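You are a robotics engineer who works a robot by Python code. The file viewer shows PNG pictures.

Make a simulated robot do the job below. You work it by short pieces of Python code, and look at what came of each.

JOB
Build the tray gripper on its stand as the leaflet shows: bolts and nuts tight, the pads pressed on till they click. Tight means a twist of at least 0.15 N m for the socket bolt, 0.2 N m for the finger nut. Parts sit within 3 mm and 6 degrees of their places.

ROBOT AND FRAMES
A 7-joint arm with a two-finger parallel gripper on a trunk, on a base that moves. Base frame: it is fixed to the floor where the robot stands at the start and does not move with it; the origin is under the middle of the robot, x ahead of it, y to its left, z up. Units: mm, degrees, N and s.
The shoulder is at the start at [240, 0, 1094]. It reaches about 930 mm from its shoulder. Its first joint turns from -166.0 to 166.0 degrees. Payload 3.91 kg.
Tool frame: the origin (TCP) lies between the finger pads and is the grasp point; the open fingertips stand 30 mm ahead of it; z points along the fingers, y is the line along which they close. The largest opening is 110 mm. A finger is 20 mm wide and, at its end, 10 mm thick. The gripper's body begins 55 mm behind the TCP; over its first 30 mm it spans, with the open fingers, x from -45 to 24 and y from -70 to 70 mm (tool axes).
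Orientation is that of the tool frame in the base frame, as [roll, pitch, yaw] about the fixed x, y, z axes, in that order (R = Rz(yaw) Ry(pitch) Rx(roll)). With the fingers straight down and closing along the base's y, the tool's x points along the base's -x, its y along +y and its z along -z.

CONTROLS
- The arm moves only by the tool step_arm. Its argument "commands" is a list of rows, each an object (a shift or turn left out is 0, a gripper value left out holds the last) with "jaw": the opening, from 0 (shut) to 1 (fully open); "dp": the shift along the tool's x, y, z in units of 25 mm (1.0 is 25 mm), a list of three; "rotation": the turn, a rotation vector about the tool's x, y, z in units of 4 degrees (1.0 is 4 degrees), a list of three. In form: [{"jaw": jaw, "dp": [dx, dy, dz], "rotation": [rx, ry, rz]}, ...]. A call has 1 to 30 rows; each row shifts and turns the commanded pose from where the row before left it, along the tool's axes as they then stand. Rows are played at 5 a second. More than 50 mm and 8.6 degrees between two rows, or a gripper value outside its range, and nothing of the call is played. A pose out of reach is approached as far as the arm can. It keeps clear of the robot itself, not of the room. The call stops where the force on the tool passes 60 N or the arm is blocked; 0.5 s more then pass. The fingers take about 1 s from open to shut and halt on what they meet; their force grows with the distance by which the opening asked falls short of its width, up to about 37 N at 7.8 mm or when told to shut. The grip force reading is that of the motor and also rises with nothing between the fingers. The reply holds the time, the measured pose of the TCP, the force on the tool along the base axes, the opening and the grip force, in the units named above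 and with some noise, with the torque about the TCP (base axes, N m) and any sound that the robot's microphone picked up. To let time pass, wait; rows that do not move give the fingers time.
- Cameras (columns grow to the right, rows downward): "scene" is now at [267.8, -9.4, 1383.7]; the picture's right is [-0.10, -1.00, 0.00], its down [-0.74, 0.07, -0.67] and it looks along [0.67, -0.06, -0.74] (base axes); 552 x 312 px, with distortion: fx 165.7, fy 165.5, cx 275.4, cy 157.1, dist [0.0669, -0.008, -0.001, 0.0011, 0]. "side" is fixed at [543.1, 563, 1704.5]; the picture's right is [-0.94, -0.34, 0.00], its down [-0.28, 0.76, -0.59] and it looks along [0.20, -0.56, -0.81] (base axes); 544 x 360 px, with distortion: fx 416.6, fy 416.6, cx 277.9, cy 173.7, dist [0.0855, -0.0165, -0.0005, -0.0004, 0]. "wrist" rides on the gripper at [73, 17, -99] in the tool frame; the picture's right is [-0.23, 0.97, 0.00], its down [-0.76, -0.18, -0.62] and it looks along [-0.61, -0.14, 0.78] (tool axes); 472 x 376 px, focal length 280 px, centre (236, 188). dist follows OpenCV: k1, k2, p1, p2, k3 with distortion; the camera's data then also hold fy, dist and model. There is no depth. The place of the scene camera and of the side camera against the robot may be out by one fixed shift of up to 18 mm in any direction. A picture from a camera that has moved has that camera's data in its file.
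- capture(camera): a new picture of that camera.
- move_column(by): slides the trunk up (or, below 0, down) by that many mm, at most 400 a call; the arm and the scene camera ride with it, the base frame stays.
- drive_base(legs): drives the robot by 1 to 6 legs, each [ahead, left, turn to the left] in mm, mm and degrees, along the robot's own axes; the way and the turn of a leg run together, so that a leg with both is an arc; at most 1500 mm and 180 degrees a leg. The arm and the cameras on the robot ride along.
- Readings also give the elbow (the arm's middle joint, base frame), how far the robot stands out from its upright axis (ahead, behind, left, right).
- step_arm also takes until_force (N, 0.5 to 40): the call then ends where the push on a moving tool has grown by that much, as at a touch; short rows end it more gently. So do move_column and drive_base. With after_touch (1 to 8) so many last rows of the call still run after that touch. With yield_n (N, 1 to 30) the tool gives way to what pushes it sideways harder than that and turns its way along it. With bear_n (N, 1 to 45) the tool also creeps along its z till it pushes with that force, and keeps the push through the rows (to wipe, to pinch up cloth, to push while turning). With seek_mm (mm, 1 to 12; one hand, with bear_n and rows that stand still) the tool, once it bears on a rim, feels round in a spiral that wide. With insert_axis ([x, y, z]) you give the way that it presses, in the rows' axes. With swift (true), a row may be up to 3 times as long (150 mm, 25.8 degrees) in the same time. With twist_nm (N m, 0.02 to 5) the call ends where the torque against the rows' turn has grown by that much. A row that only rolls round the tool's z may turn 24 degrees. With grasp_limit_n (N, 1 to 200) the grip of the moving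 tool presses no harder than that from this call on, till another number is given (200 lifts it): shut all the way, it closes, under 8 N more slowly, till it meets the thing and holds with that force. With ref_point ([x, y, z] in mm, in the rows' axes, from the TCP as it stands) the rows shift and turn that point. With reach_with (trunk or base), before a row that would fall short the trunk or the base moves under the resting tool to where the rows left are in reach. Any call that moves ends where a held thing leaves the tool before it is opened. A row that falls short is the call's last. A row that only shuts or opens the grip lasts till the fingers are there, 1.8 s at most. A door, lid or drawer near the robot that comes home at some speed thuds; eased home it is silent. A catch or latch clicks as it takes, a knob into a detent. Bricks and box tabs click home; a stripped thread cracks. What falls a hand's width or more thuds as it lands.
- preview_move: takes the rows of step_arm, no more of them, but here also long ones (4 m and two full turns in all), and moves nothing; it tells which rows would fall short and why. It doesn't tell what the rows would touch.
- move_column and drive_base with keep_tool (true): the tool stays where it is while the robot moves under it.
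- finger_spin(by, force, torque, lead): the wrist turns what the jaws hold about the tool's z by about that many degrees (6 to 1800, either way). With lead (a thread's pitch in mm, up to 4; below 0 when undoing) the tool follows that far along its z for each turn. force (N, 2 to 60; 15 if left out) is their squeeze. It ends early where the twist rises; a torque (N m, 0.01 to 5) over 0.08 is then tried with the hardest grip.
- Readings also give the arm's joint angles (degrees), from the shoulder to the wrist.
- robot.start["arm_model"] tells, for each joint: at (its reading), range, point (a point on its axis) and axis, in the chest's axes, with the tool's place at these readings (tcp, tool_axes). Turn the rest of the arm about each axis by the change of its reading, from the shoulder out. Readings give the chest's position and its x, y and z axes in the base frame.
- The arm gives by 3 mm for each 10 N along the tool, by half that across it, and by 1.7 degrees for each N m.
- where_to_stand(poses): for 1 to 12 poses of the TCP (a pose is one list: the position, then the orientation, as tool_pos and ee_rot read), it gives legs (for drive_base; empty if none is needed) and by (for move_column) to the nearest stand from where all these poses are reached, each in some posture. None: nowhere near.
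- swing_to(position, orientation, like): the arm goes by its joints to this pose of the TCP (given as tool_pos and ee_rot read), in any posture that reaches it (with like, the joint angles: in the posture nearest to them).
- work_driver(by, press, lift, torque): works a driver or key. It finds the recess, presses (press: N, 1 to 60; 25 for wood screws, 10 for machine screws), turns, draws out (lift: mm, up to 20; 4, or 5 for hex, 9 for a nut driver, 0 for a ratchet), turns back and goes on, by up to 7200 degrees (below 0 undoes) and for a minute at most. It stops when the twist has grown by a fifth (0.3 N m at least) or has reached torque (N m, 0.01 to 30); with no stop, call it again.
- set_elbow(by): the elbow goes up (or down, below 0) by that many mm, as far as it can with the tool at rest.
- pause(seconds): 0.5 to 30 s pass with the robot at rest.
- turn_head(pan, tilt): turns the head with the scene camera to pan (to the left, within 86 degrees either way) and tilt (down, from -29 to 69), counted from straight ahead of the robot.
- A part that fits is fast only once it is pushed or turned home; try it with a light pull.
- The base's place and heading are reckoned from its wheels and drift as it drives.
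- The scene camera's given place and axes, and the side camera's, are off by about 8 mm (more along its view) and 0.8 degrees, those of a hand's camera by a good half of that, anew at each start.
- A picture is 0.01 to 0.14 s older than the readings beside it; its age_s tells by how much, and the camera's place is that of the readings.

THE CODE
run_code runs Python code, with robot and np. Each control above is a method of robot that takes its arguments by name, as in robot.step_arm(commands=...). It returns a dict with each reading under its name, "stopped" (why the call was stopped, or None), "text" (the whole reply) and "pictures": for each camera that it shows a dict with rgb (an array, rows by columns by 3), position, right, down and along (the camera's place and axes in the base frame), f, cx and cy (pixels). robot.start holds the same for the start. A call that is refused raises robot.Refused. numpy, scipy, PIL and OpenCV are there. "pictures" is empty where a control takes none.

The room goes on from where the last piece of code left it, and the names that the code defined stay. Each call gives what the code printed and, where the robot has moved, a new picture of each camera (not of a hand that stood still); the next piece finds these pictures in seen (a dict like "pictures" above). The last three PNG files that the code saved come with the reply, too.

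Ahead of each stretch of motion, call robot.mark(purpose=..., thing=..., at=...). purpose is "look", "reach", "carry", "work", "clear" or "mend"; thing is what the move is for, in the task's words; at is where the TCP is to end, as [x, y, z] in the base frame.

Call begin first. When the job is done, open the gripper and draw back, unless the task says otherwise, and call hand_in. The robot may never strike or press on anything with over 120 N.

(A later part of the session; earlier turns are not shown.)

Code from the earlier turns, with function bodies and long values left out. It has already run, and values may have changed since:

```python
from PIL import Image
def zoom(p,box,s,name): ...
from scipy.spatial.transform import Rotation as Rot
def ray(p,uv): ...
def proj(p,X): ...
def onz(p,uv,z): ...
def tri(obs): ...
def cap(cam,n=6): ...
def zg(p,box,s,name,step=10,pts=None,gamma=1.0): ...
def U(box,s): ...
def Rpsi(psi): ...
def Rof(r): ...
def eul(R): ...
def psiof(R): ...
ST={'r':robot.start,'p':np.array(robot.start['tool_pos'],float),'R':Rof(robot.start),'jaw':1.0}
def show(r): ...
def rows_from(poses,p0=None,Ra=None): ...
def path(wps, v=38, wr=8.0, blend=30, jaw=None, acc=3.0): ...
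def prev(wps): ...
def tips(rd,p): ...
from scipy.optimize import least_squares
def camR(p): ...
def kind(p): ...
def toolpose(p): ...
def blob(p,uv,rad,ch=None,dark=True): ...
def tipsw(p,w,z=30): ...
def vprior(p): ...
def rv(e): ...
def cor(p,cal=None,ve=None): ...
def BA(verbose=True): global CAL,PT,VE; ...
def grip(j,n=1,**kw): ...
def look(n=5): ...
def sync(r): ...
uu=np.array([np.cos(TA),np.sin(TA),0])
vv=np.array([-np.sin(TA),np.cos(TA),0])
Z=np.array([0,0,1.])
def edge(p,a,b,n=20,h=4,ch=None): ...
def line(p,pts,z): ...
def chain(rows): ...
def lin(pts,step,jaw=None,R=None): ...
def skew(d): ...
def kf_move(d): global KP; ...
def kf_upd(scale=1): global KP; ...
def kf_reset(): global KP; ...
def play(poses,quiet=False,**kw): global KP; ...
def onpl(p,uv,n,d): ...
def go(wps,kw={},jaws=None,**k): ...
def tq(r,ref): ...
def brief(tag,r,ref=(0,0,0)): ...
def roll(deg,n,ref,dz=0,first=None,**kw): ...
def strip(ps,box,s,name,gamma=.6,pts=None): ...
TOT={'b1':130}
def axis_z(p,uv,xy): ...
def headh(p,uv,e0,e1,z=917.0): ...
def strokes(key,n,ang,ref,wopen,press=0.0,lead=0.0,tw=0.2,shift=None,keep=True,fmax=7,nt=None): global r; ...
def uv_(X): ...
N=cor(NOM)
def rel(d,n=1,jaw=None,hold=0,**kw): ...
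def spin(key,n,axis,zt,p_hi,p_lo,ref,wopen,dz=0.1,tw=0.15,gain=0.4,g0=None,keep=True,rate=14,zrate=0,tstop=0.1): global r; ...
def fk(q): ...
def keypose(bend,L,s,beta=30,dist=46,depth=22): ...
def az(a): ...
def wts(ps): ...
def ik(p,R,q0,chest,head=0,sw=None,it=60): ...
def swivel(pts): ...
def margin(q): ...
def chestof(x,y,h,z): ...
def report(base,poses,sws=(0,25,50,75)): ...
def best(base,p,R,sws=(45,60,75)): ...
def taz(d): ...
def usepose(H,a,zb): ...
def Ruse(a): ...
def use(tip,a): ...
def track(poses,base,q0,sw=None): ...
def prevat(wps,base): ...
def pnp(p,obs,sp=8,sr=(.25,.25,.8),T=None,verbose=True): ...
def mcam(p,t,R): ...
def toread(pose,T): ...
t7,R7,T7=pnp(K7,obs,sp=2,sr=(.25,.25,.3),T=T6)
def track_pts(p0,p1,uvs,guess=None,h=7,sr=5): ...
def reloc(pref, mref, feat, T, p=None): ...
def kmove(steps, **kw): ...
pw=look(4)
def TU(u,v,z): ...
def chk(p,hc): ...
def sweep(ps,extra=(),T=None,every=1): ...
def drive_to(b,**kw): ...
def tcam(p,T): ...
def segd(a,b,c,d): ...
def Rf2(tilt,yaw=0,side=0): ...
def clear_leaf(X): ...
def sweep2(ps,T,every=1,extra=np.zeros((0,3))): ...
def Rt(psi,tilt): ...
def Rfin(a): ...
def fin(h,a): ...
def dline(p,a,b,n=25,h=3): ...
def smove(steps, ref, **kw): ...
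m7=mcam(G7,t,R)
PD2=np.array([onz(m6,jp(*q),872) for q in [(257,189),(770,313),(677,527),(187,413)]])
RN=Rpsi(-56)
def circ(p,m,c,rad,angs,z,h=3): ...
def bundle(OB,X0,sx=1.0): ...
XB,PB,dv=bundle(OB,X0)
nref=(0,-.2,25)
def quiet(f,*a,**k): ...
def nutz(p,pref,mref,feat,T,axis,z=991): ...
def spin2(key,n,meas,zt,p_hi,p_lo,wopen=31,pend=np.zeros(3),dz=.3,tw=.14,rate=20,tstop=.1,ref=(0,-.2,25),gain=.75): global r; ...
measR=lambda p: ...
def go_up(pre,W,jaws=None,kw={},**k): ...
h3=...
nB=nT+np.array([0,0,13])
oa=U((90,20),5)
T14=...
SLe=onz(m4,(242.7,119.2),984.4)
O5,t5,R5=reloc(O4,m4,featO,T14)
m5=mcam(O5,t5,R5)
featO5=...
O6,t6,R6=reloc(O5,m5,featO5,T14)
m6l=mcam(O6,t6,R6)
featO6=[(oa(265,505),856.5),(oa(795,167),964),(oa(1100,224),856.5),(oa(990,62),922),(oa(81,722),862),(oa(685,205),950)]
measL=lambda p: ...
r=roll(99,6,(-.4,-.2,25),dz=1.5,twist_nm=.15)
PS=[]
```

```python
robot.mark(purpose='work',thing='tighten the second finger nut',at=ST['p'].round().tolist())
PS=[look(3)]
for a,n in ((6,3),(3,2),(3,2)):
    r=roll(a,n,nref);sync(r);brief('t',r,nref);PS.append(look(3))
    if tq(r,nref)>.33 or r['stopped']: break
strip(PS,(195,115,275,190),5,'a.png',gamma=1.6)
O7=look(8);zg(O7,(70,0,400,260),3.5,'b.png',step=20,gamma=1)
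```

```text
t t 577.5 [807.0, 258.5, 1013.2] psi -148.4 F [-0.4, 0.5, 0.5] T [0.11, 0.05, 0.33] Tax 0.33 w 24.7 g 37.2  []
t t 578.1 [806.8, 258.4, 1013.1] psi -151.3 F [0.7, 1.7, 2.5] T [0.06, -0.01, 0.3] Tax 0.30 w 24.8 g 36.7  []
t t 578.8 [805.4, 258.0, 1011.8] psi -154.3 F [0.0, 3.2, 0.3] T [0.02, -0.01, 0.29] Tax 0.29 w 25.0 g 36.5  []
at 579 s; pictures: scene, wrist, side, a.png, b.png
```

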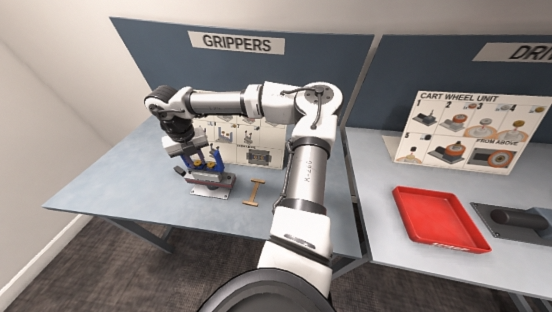

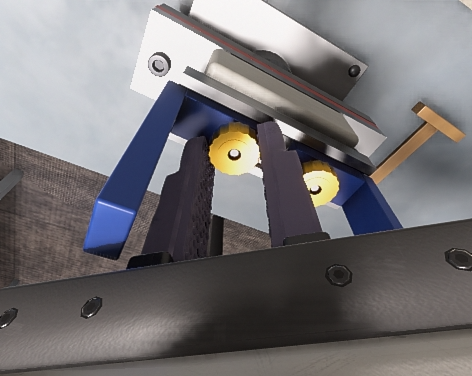

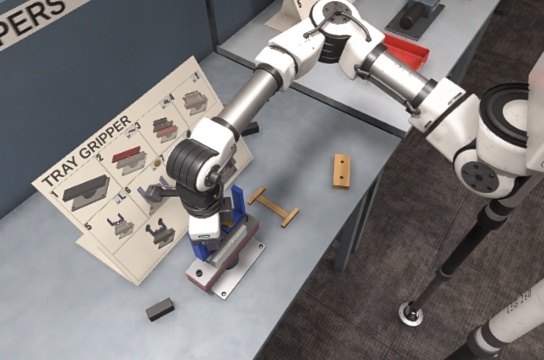

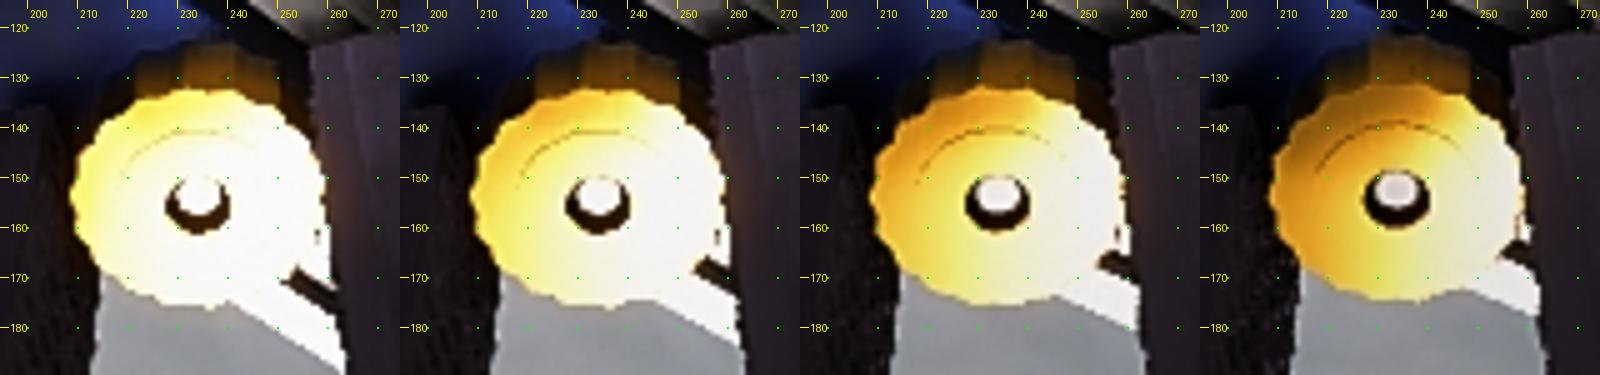

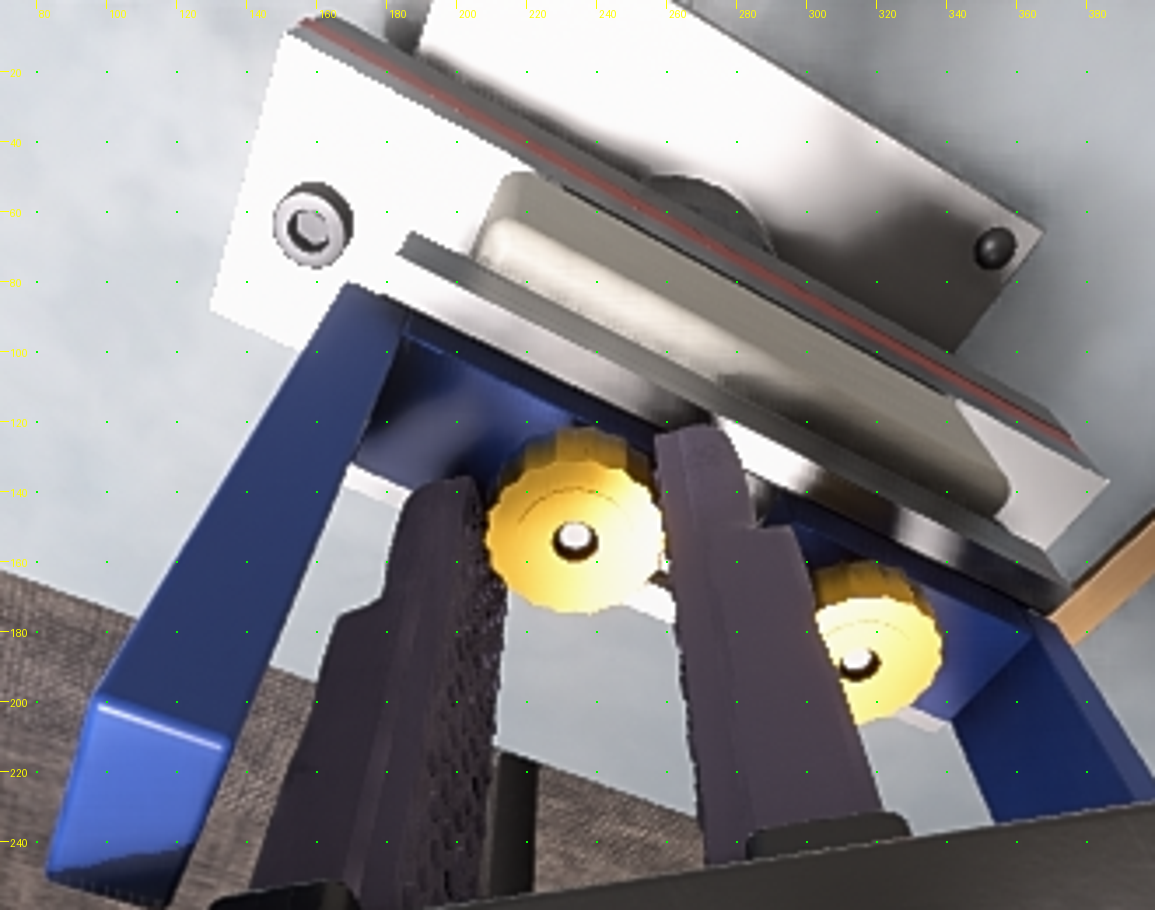

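```python
def rect(m,o,ex,ey,w,h,s):
    from scipy.ndimage import map_coordinates
    Y,X=np.mgrid[0:int(h*s),0:int(w*s)];P=o+X.reshape(-1,1)/s*ex+Y.reshape(-1,1)/s*ey;q=proj(m,P)
    return np.stack([map_coordinates(m['rgb'][...,k].astype(float),[q[:,1],q[:,0]],order=3).reshape(X.shape) for k in range(3)],2).clip(0,255).astype(np.uint8)
sl_=(TU(988,0,1114)-TU(841,0,849));sl_/=np.linalg.norm(sl_)
a=rect(tcam(pw,T7),TU(841,320,849)+105*sl_,-vv,-sl_,150,105,7)
b=rect(m7,TU(841,320,849)+105*sl_,-vv,-sl_,150,105,7)
Image.fromarray(np.vstack([a,b])).save('a.png')
qn=np.array(ST['r']['joint angles']);print(qn,swivel(fk(qn)[2])[0])
P2=PD2.mean(0);RP2=Rpsi(-130)
UL=TU(715.8,483.4,1054);UR=TU(715.6,361.8,1054)
W=[(ST['p']+25*Z,ST['R']),toread((TU(775,440,1050),Rpsi(-140)),T14),toread((TU(778,560,1040),RP2),T14),toread((P2+60*Z,RP2),T14),toread((P2+14*Z,RP2),T14)]
ULr=toread((UL,RP2),T14)[0]
for o in track(W,(128.1,29.9,1.0,1162),qn): print(o[0].round(0),uv_(o[2][3]).round(0),np.round(segd(o[2][5],o[2][3],ULr-11*uu,ULr+11*uu)))
for sw in (45,60,75,90):
    q,e,pts=ik(*W[-1],qn,chestof(128.1,29.9,1.0,1162),1.0,sw);print(sw,q.round(0),uv_(pts[3]).round(0),np.round(segd(pts[5],pts[3],ULr-11*uu,ULr+11*uu)))
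```

```text
[ 26.6 104.5 -93.  105.1 -77.   83.   52.5] 76.64370121433234
[ 27. 106. -91. 104. -75.  85.  52.] [ 693.   88. 1262.] [190.   0.]
[ 27. 105. -90.  93. -75.  89.  27.] [ 695.   91. 1253.] [211.   0.]
[  7. 102. -93.  72. -77.  90.  16.] [ 690.  214. 1236.] [191.  92.]
[  3.  94. -99.  73. -83.  82.  20.] [ 690.  236. 1183.] [96. 92.]
[   2.   91. -102.   72.  -85.   79.   20.] [ 690.  240. 1160.] [56. 98.]
45 [  -7.  109. -132.   72.  -54.   60.   13.] [ 659.  282. 1257.] [81. 80.]
60 [  -2.  102. -118.   72.  -69.   67.   17.] [ 678.  259. 1219.] [72. 86.]
75 [   2.   94. -106.   72.  -81.   76.   20.] [ 688.  244. 1175.] [60. 92.]
90 [  3.  85. -94.  72. -94.  85.  20.] [ 690.  235. 1128.] [ 48. 104.]
at 579 s; pictures: a.png
```

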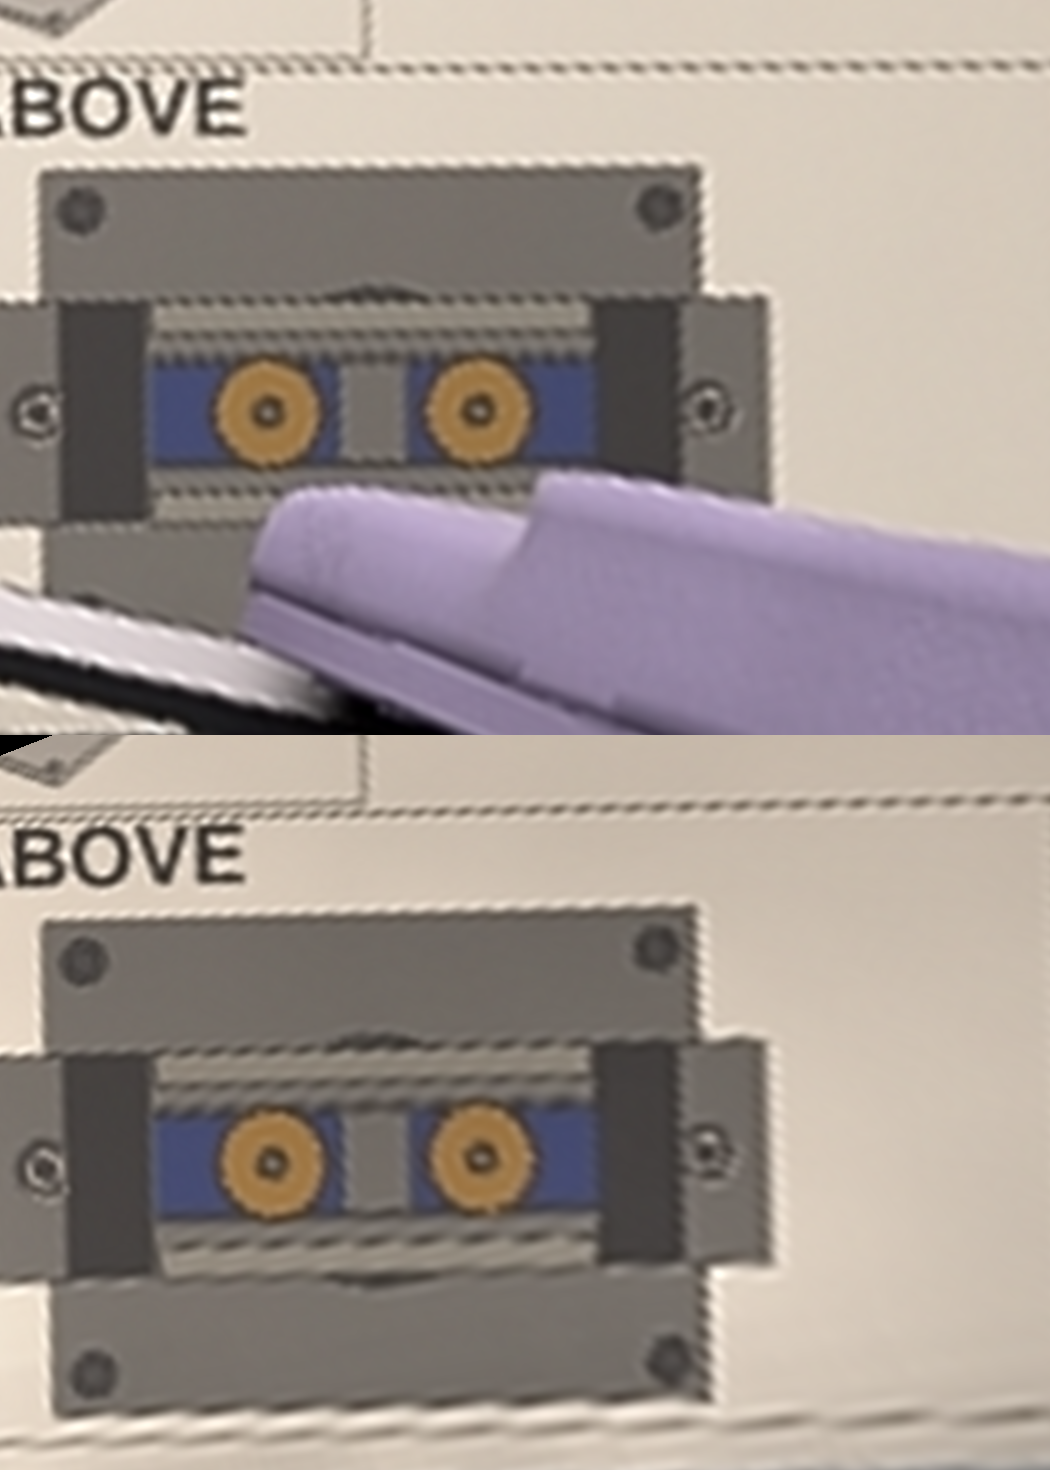

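```python
robot.mark(purpose='clear',thing='second finger nut',at=toread((TU(782,436,1044),RN),T14)[0].round().tolist())
r=grip(31/110);kf_reset()
W=[(ST['p']+27*Z-4*vv,Rpsi(-150)),toread((TU(784,436,1044),Rpsi(-138)),T14),toread((TU(776,572,1030),RP2),T14),toread((P2+62*Z,RP2),T14)]
ps=path(W,v=26,blend=14);sweep2(ps,T14,1)
robot.mark(purpose='reach',thing='left pad',at=toread((P2+16*Z,RP2),T14)[0].round().tolist())
r=go_up([5,13],W,v=26,blend=14,jaws=[(.6,38/110)])
Q1=look(8);m=tcam(Q1,T14)
zg(Q1,(160,40,320,200),6,'a.png',step=10,gamma=.7,pts=proj(m,PD2))
qn=np.array(r['joint angles'])
for o in track([toread((P2+16*Z,RP2),T14)],(128.1,29.9,1.0,r['chest position'][2]),qn): print(o[0].round(0),uv_(o[2][3]).round(0),np.round(segd(o[2][5],o[2][3],ULr-11*uu,ULr+11*uu)))
zg(cap('scene',6),(110,70,290,210),6,'b.png',step=20,gamma=.8)
```

```text
t 579.6 pos [805.4, 258.1, 1011.7] rot [179.8, -0.2, 25.1] psi -154.9 F [0.3, -1.5, 0.8] T [-0.02, -0.04, 0.04] w 30.6 g 0.1 stopped None
  j [26.3, 104.6, -93.2, 104.8, -76.9, 83.3, 53.1] elbow [697.2, -88.5, 1247.6] chest [267.3, 30.3, 1162.4]
  > mean force: [0.1, 0.71, 0.32]
  > joints allow a turn about the tool's z of: [120.0, -220.0]
[ 713.  445. 1018.] leaf 143 wall 399 zmin 986
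[ 716.  443. 1032.] leaf 149 wall 398 zmin 1000
[ 737.  440. 1039.] leaf 137 wall 380 zmin 1007
[ 763.  438. 1042.] leaf 120 wall 359 zmin 1010
[ 782.  442. 1043.] leaf 107 wall 344 zmin 1011
[ 782.  466. 1041.] leaf 107 wall 345 zmin 1009
[ 781.  492. 1038.] leaf 109 wall 348 zmin 1006
[ 779.  517. 1036.] leaf 109 wall 352 zmin 1004
[ 778.  543. 1033.] leaf 109 wall 355 zmin 1001
[ 776.  567. 1029.] leaf 108 wall 359 zmin 997
[ 771.  575. 1009.] leaf 102 wall 364 zmin 977
[765. 579. 984.] leaf 95 wall 370 zmin 952
[760. 582. 959.] leaf 88 wall 375 zmin 927
[756. 585. 942.] leaf 84 wall 379 zmin 910
[754. 586. 934.] leaf 81 wall 381 zmin 902
[754. 586. 934.] leaf 81 wall 381 zmin 902
t 583.4 pos [879.7, 382.5, 937.0] rot [-179.9, -0.2, 50.5] psi -129.5 F [1.3, 0.4, -0.5] T [0.0, -0.01, 0.01] w 37.8 g 0.1 stopped None
  j [2.5, 94.5, -99.2, 73.2, -82.9, 82.3, 20.2] elbow [725.5, 54.8, 1183.6] chest [267.3, 30.4, 1162.4]
  > joints allow a turn about the tool's z of: [150.0, -190.0]
  pose [879.97 382.46 936.66] err [ 1.21 -0.65  0.47] [ 0.11 -0.07  0.01] vs chain [ 1.21 -0.65  0.47] [ 0.11 -0.07  0.01]
[   2.   91. -102.   72.  -85.   79.   20.] [ 690.  240. 1161.] [58. 98.]
at 583 s; pictures: scene, wrist, side, a.png, b.png
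```

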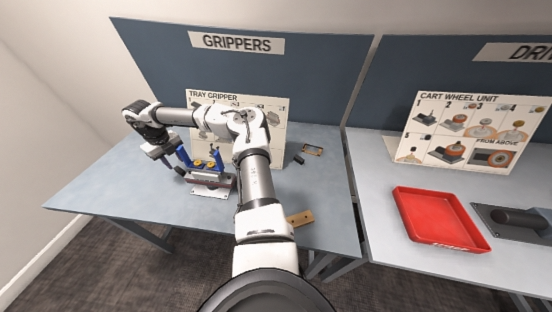

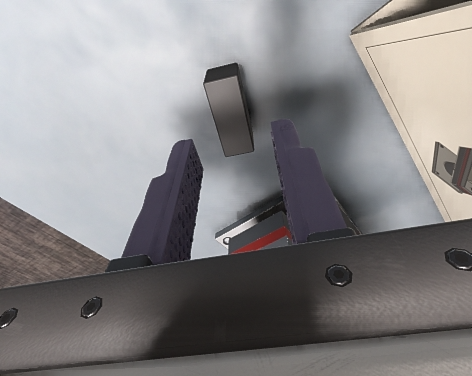

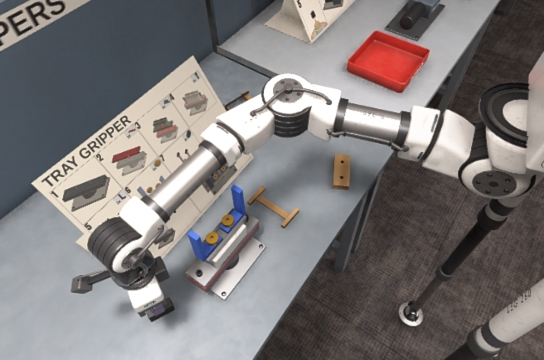

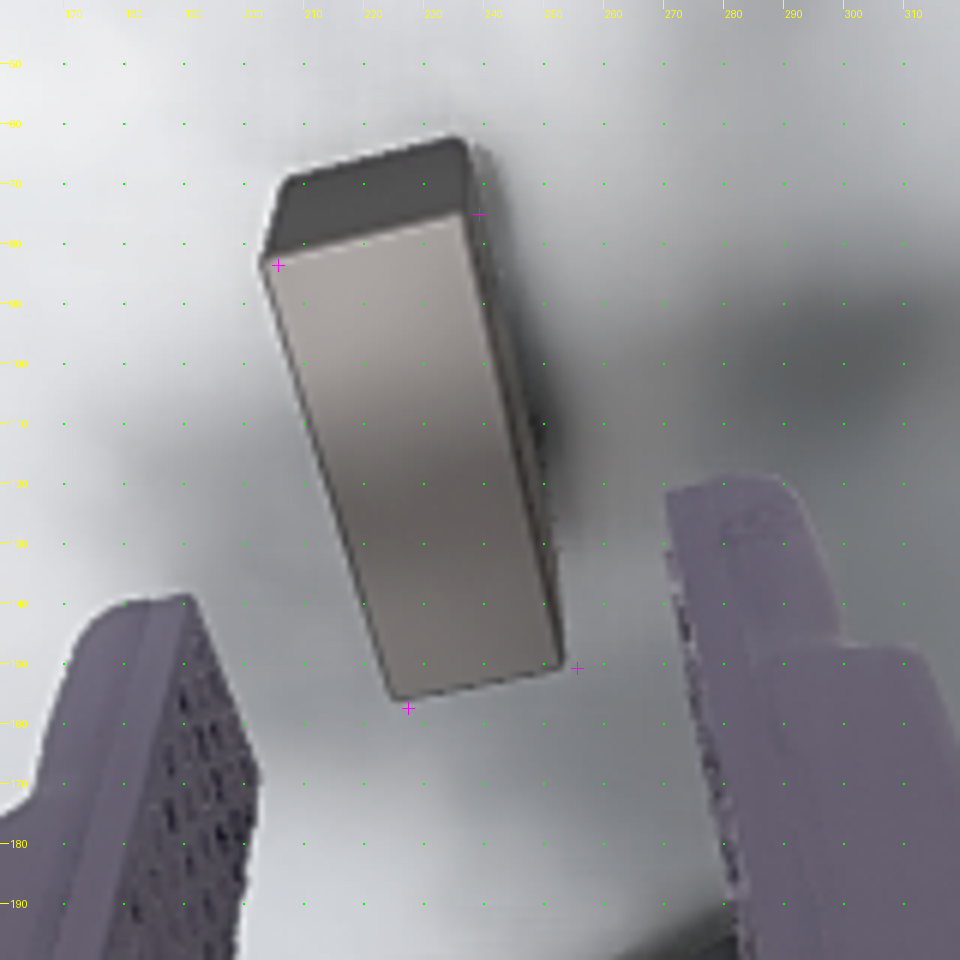

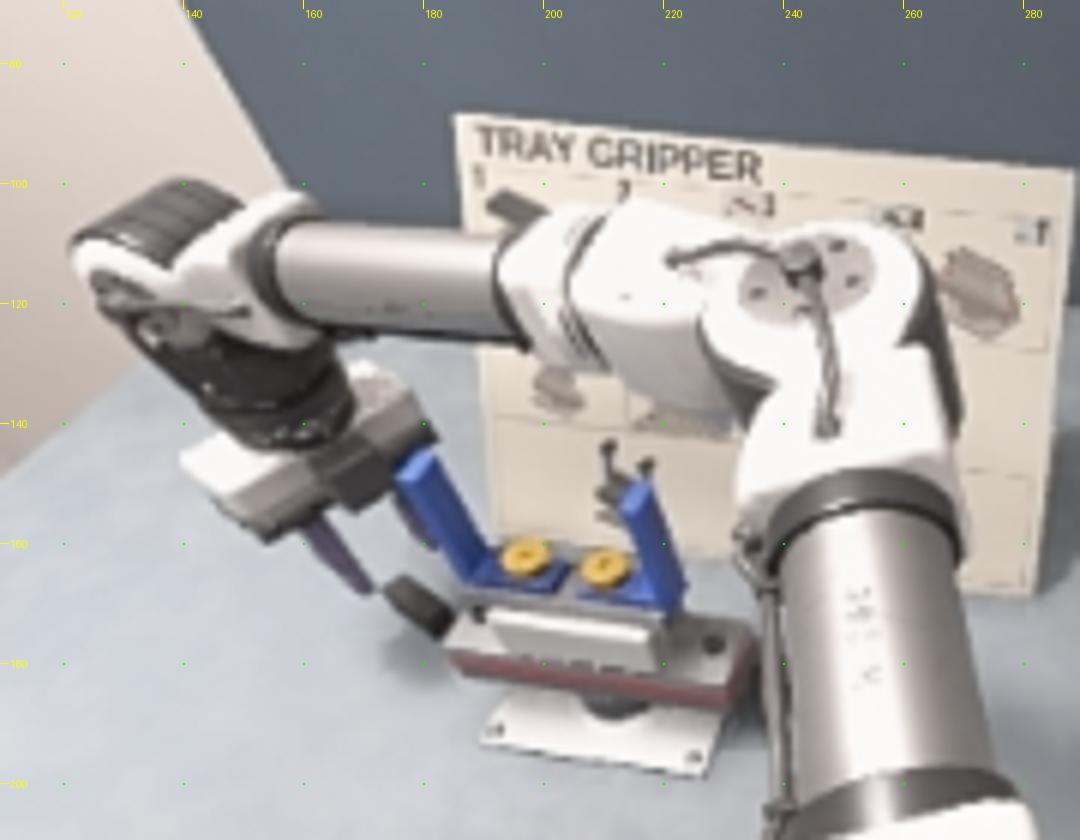

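```python
PADC=np.array([[25,-10,0],[25,10,0],[-25,10,0],[-25,-10,0],[25,-10,-24],[25,10,-24]],float)
def padfit(m,pts,z=872,w=None):
    def res(x):
        X=(PADC*[1,1,x[4]/24])[:len(pts)]@rv([0,0,x[3]]).T+x[:3];return np.r_[(proj(m,X)-np.array(pts)).ravel()/.6,(x[2]-z)/.8,(x[4]-24)/2]
    X=np.array([onz(m,q,z) for q in pts[:4]]);d=X[0]+X[1]-X[2]-X[3]
    s=least_squares(res,np.r_[X.mean(0),np.degrees(np.arctan2(d[1],d[0])),24]);print('pad',s.x,(s.fun[:-2]*.6).round(1));return s.x
qa=U((160,40),6);m=cor(Q1)
x=padfit(m,[qa(258,259),qa(463,207),qa(565,668),qa(393,705),qa(282,177),qa(465,131)])
print([line(m,edge(Q1,a,b,h=2),z)[1] for a,b,z in [(qa(385,680),qa(266,285),871.5)]])
Pc=x[:3];RP2=Rpsi(x[3]-180)
r=go([(np.r_[Pc[:2],912],RP2),(np.r_[Pc[:2],888.5],RP2)],v=12,blend=4,acc=2)
Q2=look(8);m2=cor(Q2);PX=PADC@rv([0,0,x[3]]).T+x[:3]
zg(Q2,(160,70,320,230),6,'a.png',step=10,gamma=.7,pts=proj(m2,PX));print(m2['tR'].T@(Pc-m2['tcp']))
zg(cap('scene',6),(110,70,290,210),5,'b.png',step=20,gamma=.8)
```

```text
pad [868.87 378.81 851.7   52.27  45.32] [ 31.8  -2.5 -32.9  14.4 -27.9   3.   27.1  -9.1  28.2  -8.5 -27.8   6.3]
[np.float64(50.79354926423082)]
t 585.0 pos [868.7, 377.4, 888.8] rot [-179.9, -0.2, 52.4] psi -127.6 F [-0.6, -0.6, -0.3] T [-0.01, -0.01, 0.02] w 37.8 g 0.0 stopped None
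  j [3.3, 91.2, -102.0, 75.6, -85.7, 78.5, 20.1] elbow [728.8, 49.2, 1163.1] chest [267.2, 30.2, 1162.4]
  > joints allow a turn about the tool's z of: [150.0, -190.0]
  pose [869.25 378.01 889.08] err [ 0.38 -0.8   0.58] [ 0.18 -0.04  0.09] vs chain [ 0.38 -0.8   0.58] [ 0.18 -0.04  0.09]
[ 0.3  -0.74 37.38]
at 585 s; pictures: scene, wrist, side, a.png, b.png
```

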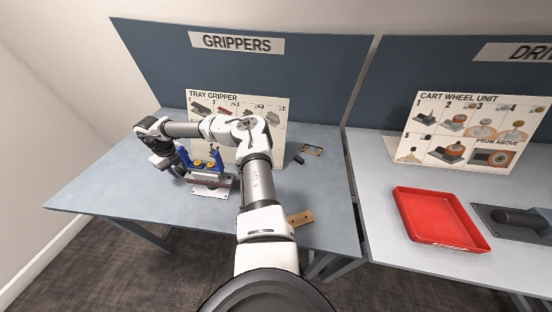

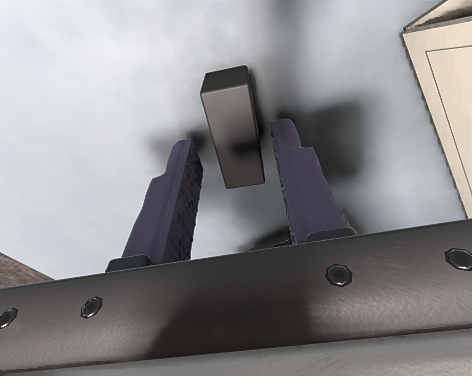

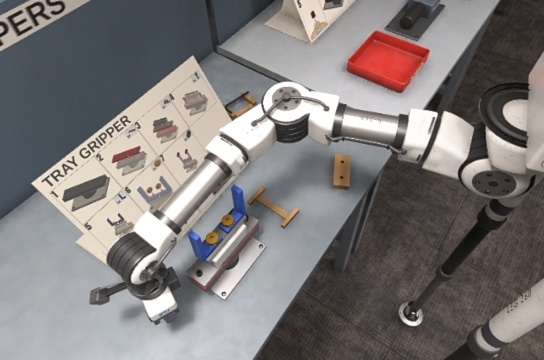

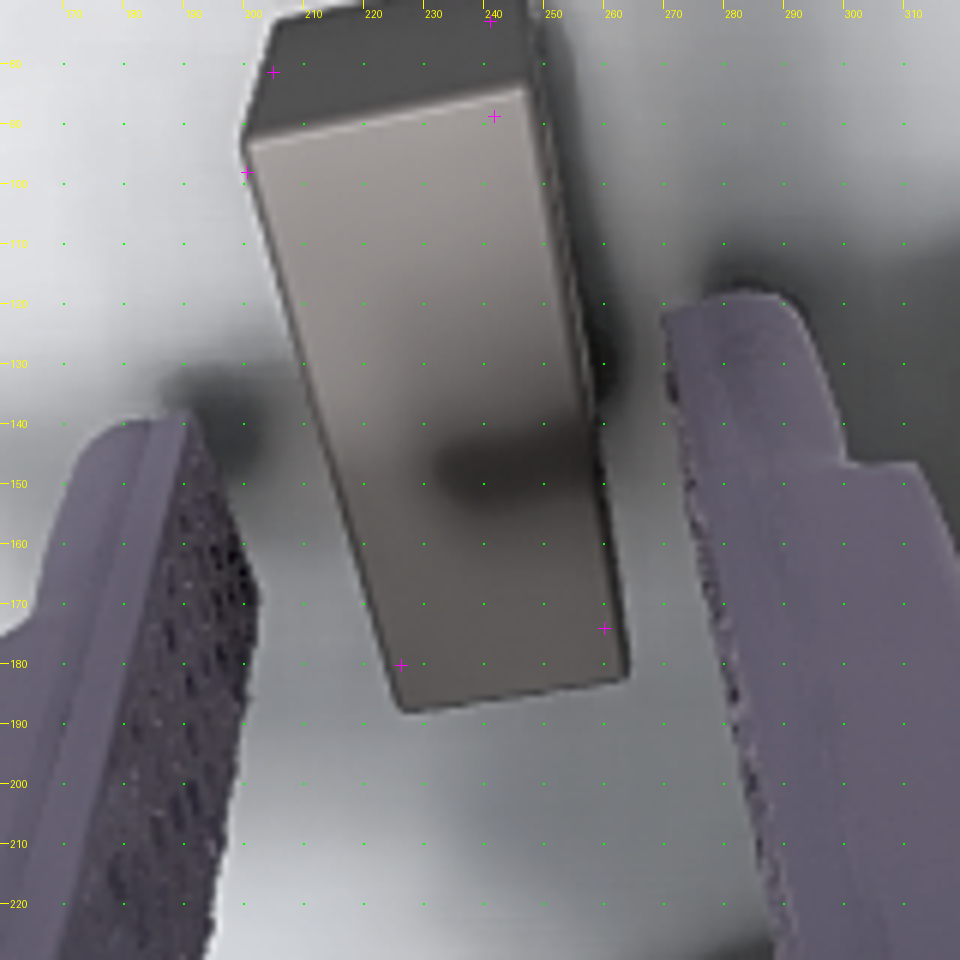

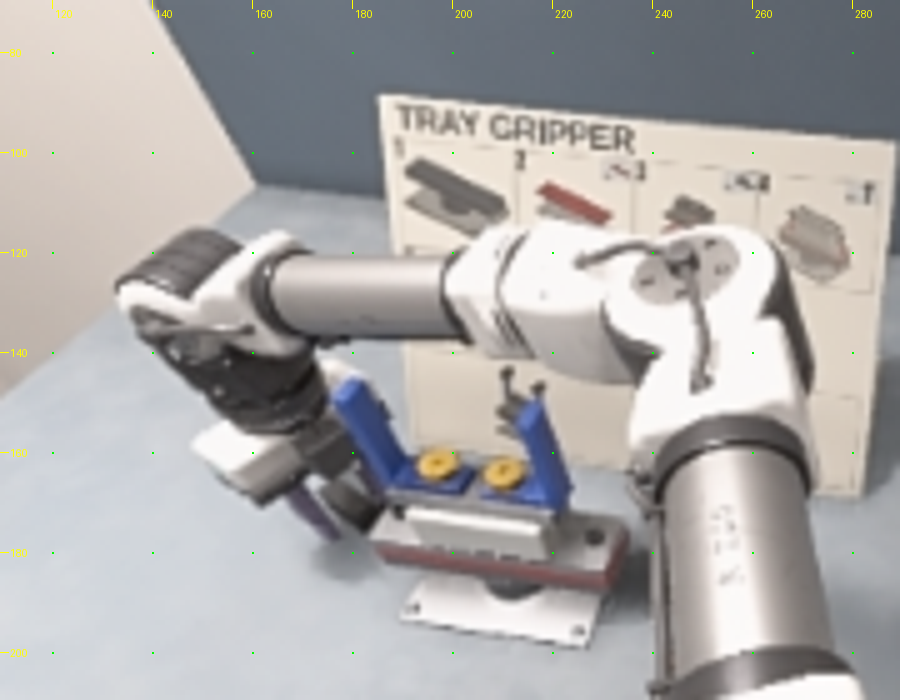

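```python
PADC=PADC*[1,-1,1]
x1=padfit(m,[qa(258,259),qa(463,207),qa(565,668),qa(393,705),qa(282,177),qa(465,131)])
qb=U((160,70),6)
x=padfit(m2,[qb(239,140),qb(528,83),qb(630,680),qb(398,717)])
print(line(m2,edge(Q2,qb(388,680),qb(248,175),h=2),x[2]-.4)[1])
assert np.linalg.norm(x[:2]-x1[:2])<2.5
Pc=x[:3];RP2=Rpsi((x[3]+x1[3])/2-180)
robot.mark(purpose='reach',thing='left pad',at=np.r_[Pc[:2],888].round().tolist())
ST['p']=m2['tcp'].copy();ST['R']=m2['tR'].copy();kf_reset()
r=play(path([(np.r_[Pc[:2],888.5],RP2)],v=6,blend=1,acc=2))
Q3=look(8);m3=cor(Q3)
r=robot.step_arm(commands=[{'jaw':0},{'jaw':0}]);sync(r);show(r);kf_reset()
Q4=look(8);m4=cor(Q4)
PX=PADC@rv([0,0,x[3]]).T+x[:3]
strip([Q3,Q4],(170,70,290,220),6,'a.png',gamma=.7,pts=[proj(m3,PX),proj(m4,PX)])
```

```text
pad [877.05 383.95 871.35  50.52  25.32] [-0.4 -0.2  0.5  0.   0.6  0.3 -0.3 -0.  -0.5  0.1  0.1  0. ]
pad [876.67 383.72 871.13  50.49  24.  ] [-0.7  0.2  0.7 -0.1  0.3  0.1 -0.2 -0. ]
50.28498410554255
t 585.9 pos [875.5, 384.0, 888.6] rot [-179.8, -0.1, 50.8] psi -129.2 F [-0.7, 0.5, 0.4] T [-0.01, 0.01, -0.02] w 37.8 g 0.1 stopped None
  j [2.0, 90.9, -101.9, 73.0, -85.5, 78.7, 20.6] elbow [730.9, 58.1, 1158.0] chest [267.2, 30.3, 1162.4]
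  > joints allow a turn about the tool's z of: [150.0, -190.0]
  pose [875.67 384.21 888.27] err [-1.    0.49 -0.23] [0.21 0.1  0.18] vs chain [-1.    0.49 -0.23] [0.21 0.1  0.18]
t 586.9 pos [875.5, 384.1, 888.6] rot [-179.8, -0.1, 50.8] psi -129.2 F [0.1, -1.0, 0.1] T [-0.02, 0.01, 0.01] w 18.8 g 36.9 stopped None
  j [2.0, 90.9, -101.9, 73.0, -85.5, 78.7, 20.6] elbow [730.9, 58.1, 1158.0] chest [267.3, 30.3, 1162.4]
  > mean force: [-0.3, -0.08, -0.12]
  > joints allow a turn about the tool's z of: [150.0, -190.0]
at 587 s; pictures: scene, wrist, side, a.png
```

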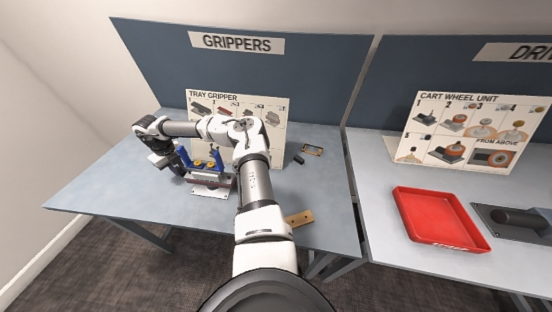

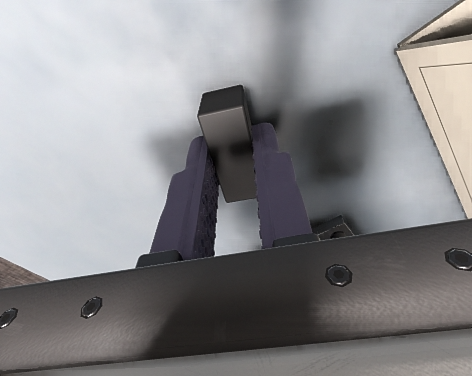

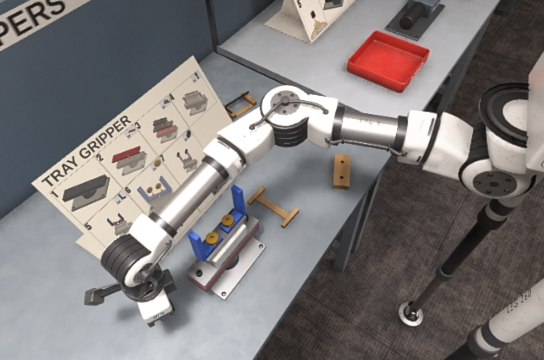

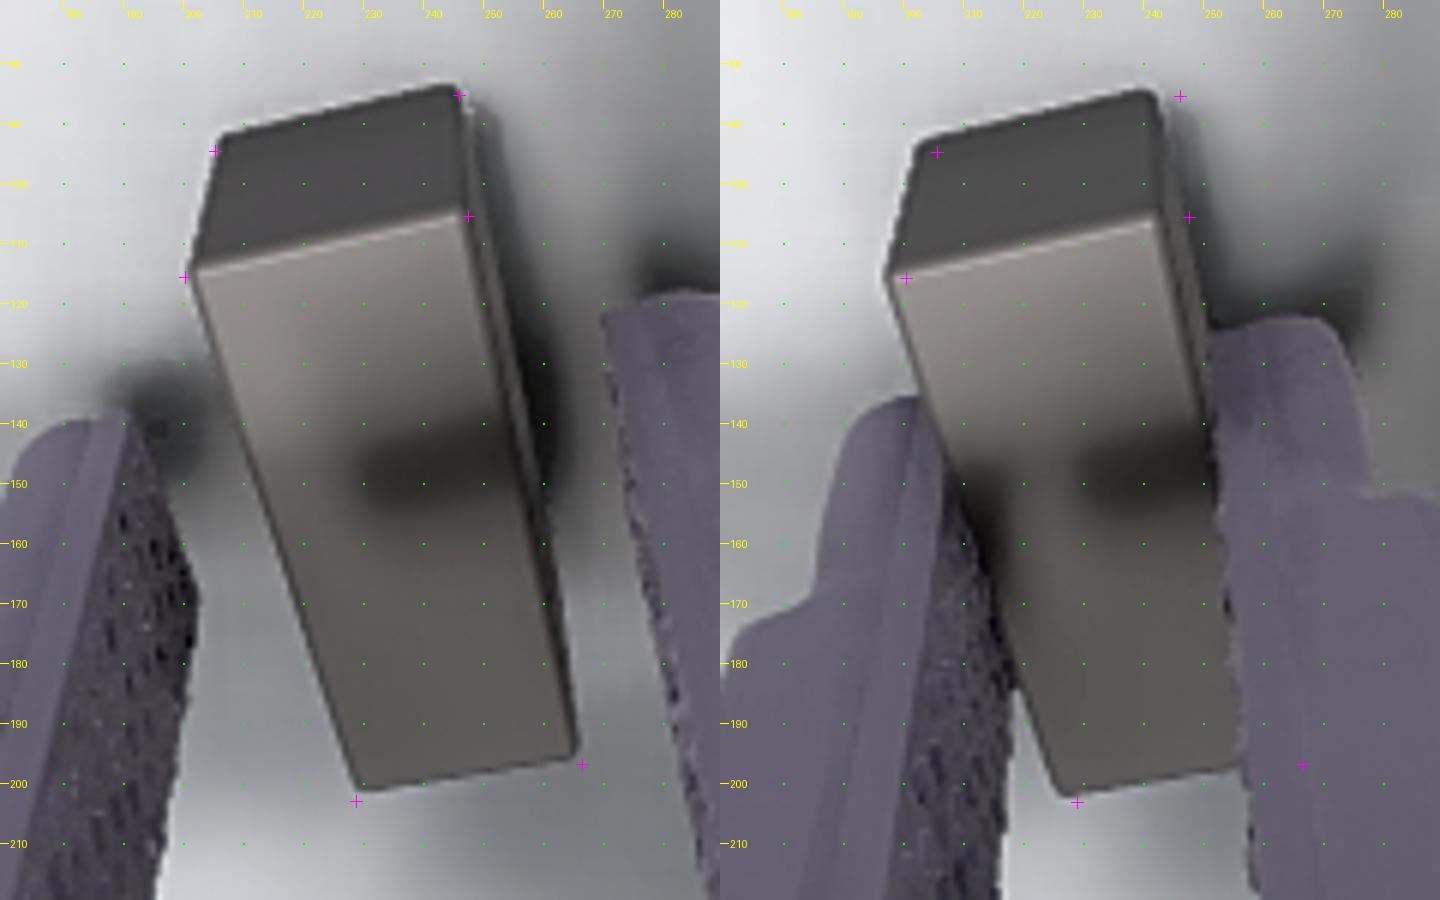

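```python
def padhand(pts,z0):
    idx=[i for i,p in enumerate(pts) if p is not None];uv=np.array([pts[i] for i in idx])
    C=PADC*[1,-1,-1]
    def res(x):
        X=(C*[x[5]/50,x[6]/20,x[4]/24])[idx]@rv([0,0,x[3]]).T+x[:3];return np.r_[(proj(N,X)-uv).ravel()/.5,(x[2]-z0)/.7,(x[4]-24.5)/1.5,(x[5]-49.7)/.2,(x[6]-19.6)/.3]
    s=least_squares(res,np.r_[0,0,z0,0,24,50,20]);print('padhand',s.x,(s.fun[:-4]*.5).round(1));return s.x
qc=lambda x,y:(170+(x-720)/6-.5,70+y/6-.5)
xh=padhand([qc(882,272),qc(1160,209),None,qc(1058,800),qc(916,142),qc(1157,85)],17)
pB=np.array([xh[0],xh[1],xh[2]+xh[4]]);pZ=Rot.from_matrix([m3['tR'],m4['tR'],ST['R']]).mean().as_matrix().T@Z;print(pB,pZ)
RL=Rpsi(-194.4)
robot.mark(purpose='carry',thing='left pad onto its finger',at=toread((UL+25*Z,RL),T14)[0].round().tolist())
W=[(ST['p']+60*Z,ST['R']),toread((TU(748,578,1112),Rpsi(-180)),T14),toread((UL+(41+28)*Z+26*vv,RL),T14)]
ps=path(W,v=26,blend=20);sweep2(ps,T14,1);prev(W)
r=go(W,v=26,blend=20)
Q5=look(8);m=tcam(Q5,T14)
UC=lambda c:[c+a*uu+b*vv for a,b in ((11,5),(11,-5),(-11,-5),(-11,5))]
zg(Q5,(150,20,370,200),5,'a.png',step=10,gamma=.8,pts=proj(m,UC(UL)+UC(UL-90*Z)[:2]+[XB['HL'],XB['SL']]))
```

```text
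padhand [ 1.42 -0.28 16.55  0.11 24.74 49.77 19.67] [-0.  -0.   0.3  0.2  0.1 -0.3 -0.1 -0.1 -0.3  0.2]
[ 1.42 -0.28 41.29] [ 0. -0. -1.]
[751. 586. 894.] leaf 66 wall 384 zmin 862
[751. 586. 911.] leaf 73 wall 384 zmin 879
[751. 586. 937.] leaf 85 wall 384 zmin 904
[750. 585. 962.] leaf 99 wall 379 zmin 930
[750. 584. 987.] leaf 113 wall 371 zmin 955
[ 750.  583. 1012.] leaf 119 wall 365 zmin 980
[ 749.  582. 1037.] leaf 123 wall 361 zmin 1005
[ 749.  580. 1063.] leaf 130 wall 358 zmin 1030
[ 748.  579. 1088.] leaf 141 wall 358 zmin 1056
[ 746.  573. 1108.] leaf 154 wall 361 zmin 1076
[ 737.  555. 1116.] leaf 167 wall 372 zmin 1084
[ 726.  532. 1119.] leaf 180 wall 385 zmin 1087
[ 719.  517. 1122.] leaf 189 wall 394 zmin 1090
[ 716.  509. 1123.] leaf 193 wall 398 zmin 1091
[ 716.  509. 1123.] leaf 193 wall 398 zmin 1091
every row is in reach
t 590.2 pos [824.2, 319.5, 1125.6] rot [179.9, 0.0, -13.9] psi 166.1 F [-0.8, 1.2, -0.9] T [-0.01, -0.02, 0.01] w 18.8 g 36.8 stopped None
  j [15.5, 110.4, -85.7, 88.7, -69.7, 94.6, 89.5] elbow [703.5, -20.3, 1291.8] chest [267.2, 30.3, 1162.1]
  > joints allow a turn about the tool's z of: [80.0, -260.0]
  pose [ 824.36  318.31 1125.98] err [0.9  0.41 0.88] [-0.23 -0.01  0.05] vs chain [0.9  0.41 0.88] [-0.23 -0.01  0.05]
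at 590 s; pictures: scene, wrist, side, a.png
```

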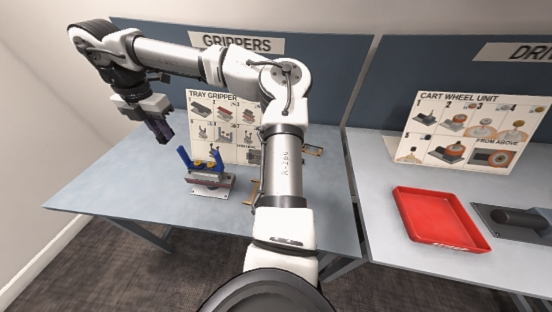

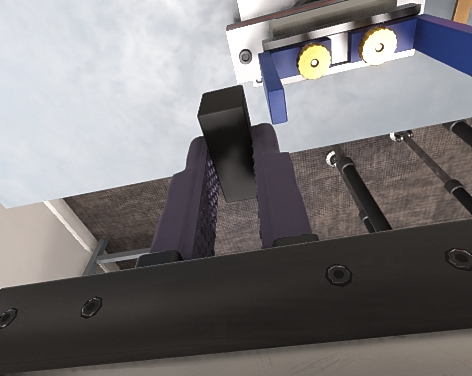

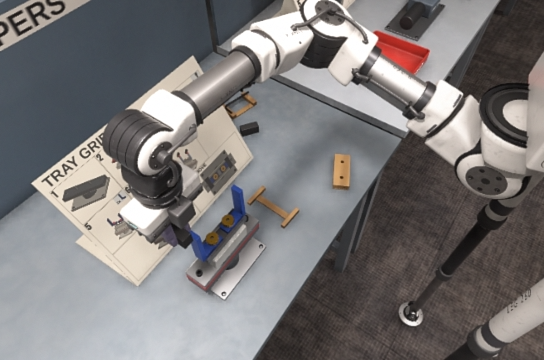

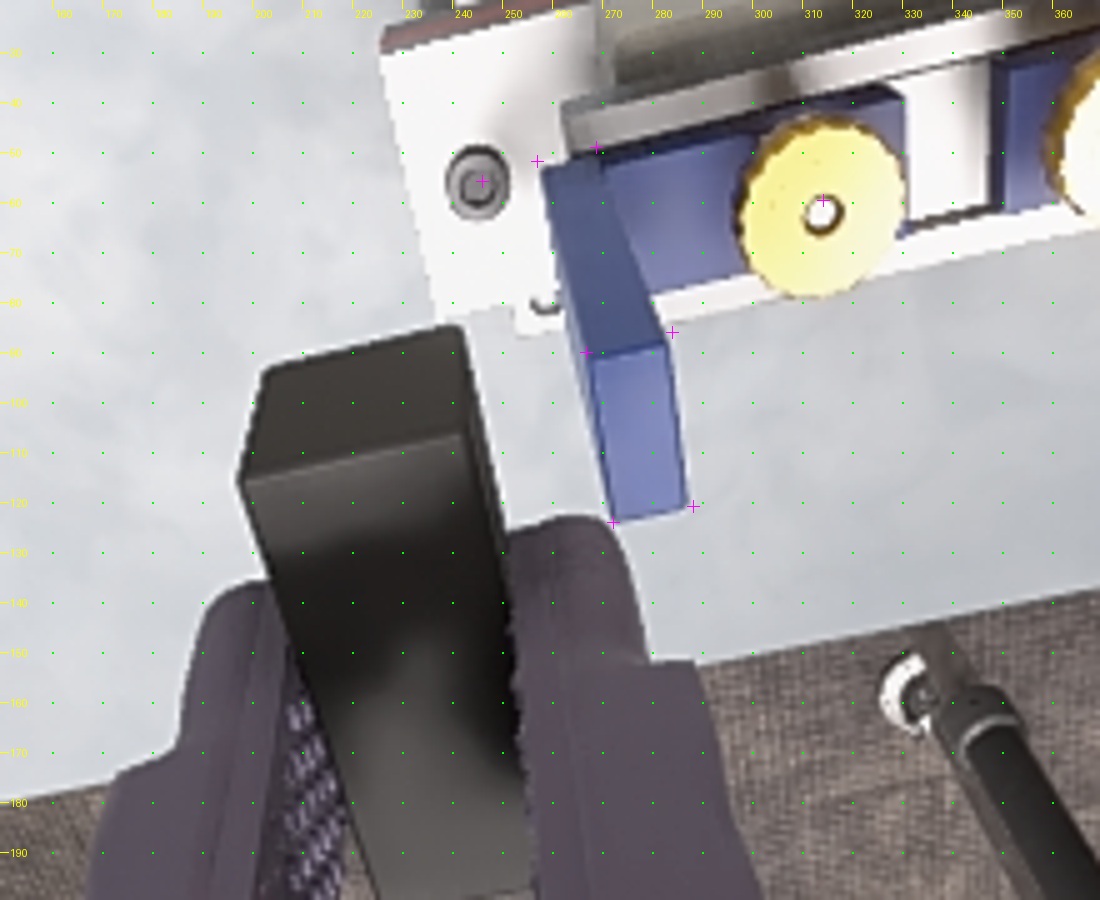

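```python
qd=U((150,20),5)
t,R,T15=pnp(Q5,[(XB['HL'],qd(478,187),.5),(XB['SL'],qd(821,214),.5),(XB['FL1'],qd(381,56),.7),(XB['tL1'],qd(903,96),.9),(XB['SR'],(378.3,46.5),1)]+[(X,qd(*q),1.2) for X,q in zip(UC(UL),[(588,361),(670,342),(690,506),(611,523)])],sp=3,T=T14)
m5=mcam(Q5,t,R)
tc=np.array([onz(m5,qd(*q),1054) for q in [(590,361),(668,342),(689,506),(611,523)]]);print([uv_(c).round(1) for c in tc],uv_(tc.mean(0)),uv_(UL))
print('yaw',line(m5,edge(Q5,qd(670,355),qd(688,495),h=2),1054)[1]+14.4,line(m5,edge(Q5,qd(605,152),qd(1090,30),h=1.5),967.5)[1]+104.4,taz(R[:,0]))
ULe=.7*tc.mean(0)+.3*UL
def Rpad(a): f=az(a);x=np.array([1,0,0.]);x=x-pZ*(x@pZ);x/=np.linalg.norm(x);return np.stack([f,np.cross(Z,f),Z],1)@np.stack([x,np.cross(pZ,x),pZ],1).T
d=ULe+4.5*Z-(t+R@pB);w=np.degrees(Rot.from_matrix(Rpad(0)@R.T).as_rotvec())*.8;print(uv_(d),w)
dl=d*[1,1,0];dz=d*[0,0,1]
r=smove([(dl*f+dz*g,w*f) for f,g in ((.2,.08),(.35,.2),(.3,.27),(.15,.27),(0,.18))],pB)
featQ=[(qd(478,185),922),(qd(822,214),987),(qd(385,52),914),((378.5,46.5),987),(qd(903,96),972),(qd(568,108),965)]
Q6,t6,R6=reloc(Q5,m5,featQ,T15)
print(uv_(t6+R6@pB-ULe),uv_(R6@pZ)*57.3,taz(R6[:,0]))
zg(Q6,(150,20,370,200),5,'a.png',step=10,gamma=.8,pts=proj(mcam(Q6,t6,R6),UC(ULe)+UC(ULe-90*Z)[:2]+[XB['HL'],XB['SL']]))
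```

```text
pnp [ 0.51 -0.29 -0.19 -0.2  -0.08  0.3 ] res [[0.4, 0.2], [-0.3, -1.0], [0.3, -0.4], [0.7, 0.2], [-1.4, 0.4], [-0.7, -0.1], [0.1, -0.1], [0.1, 1.5], [0.1, 1.4]]
[array([ 726.6,  487.8, 1054. ]), array([ 726.8,  478.7, 1054. ]), array([ 705.9,  478.5, 1054. ]), array([ 705.8,  488.3, 1054. ])] [ 716.26  483.31 1054.  ] [ 715.8  483.4 1054. ]
yaw 179.87455022648507 0.028566254279510872 0.347344426467363
[ -2.59 -26.52 -23.9 ] [ 0.49 -0.04 -0.28]
s t 591.4 [816.0, 294.1, 1100.6] psi 165.5 F [-0.3, 0.2, 0.3] T [-0.03, 0.0, -0.03] Tax -0.03 w 18.8 g 37.3  []
pnp [ 0.05 -0.82  1.72  0.1   0.06  0.14] res [[0.2, 0.0], [0.3, -0.2], [-0.2, 0.1], [-0.0, -0.2], [0.2, 0.6], [-0.5, -0.2]]
[ 0.61 -0.01  5.41] [ 0.45  0.18 57.3 ] -0.08499415415613187
at 591 s; pictures: scene, wrist, side, a.png
```

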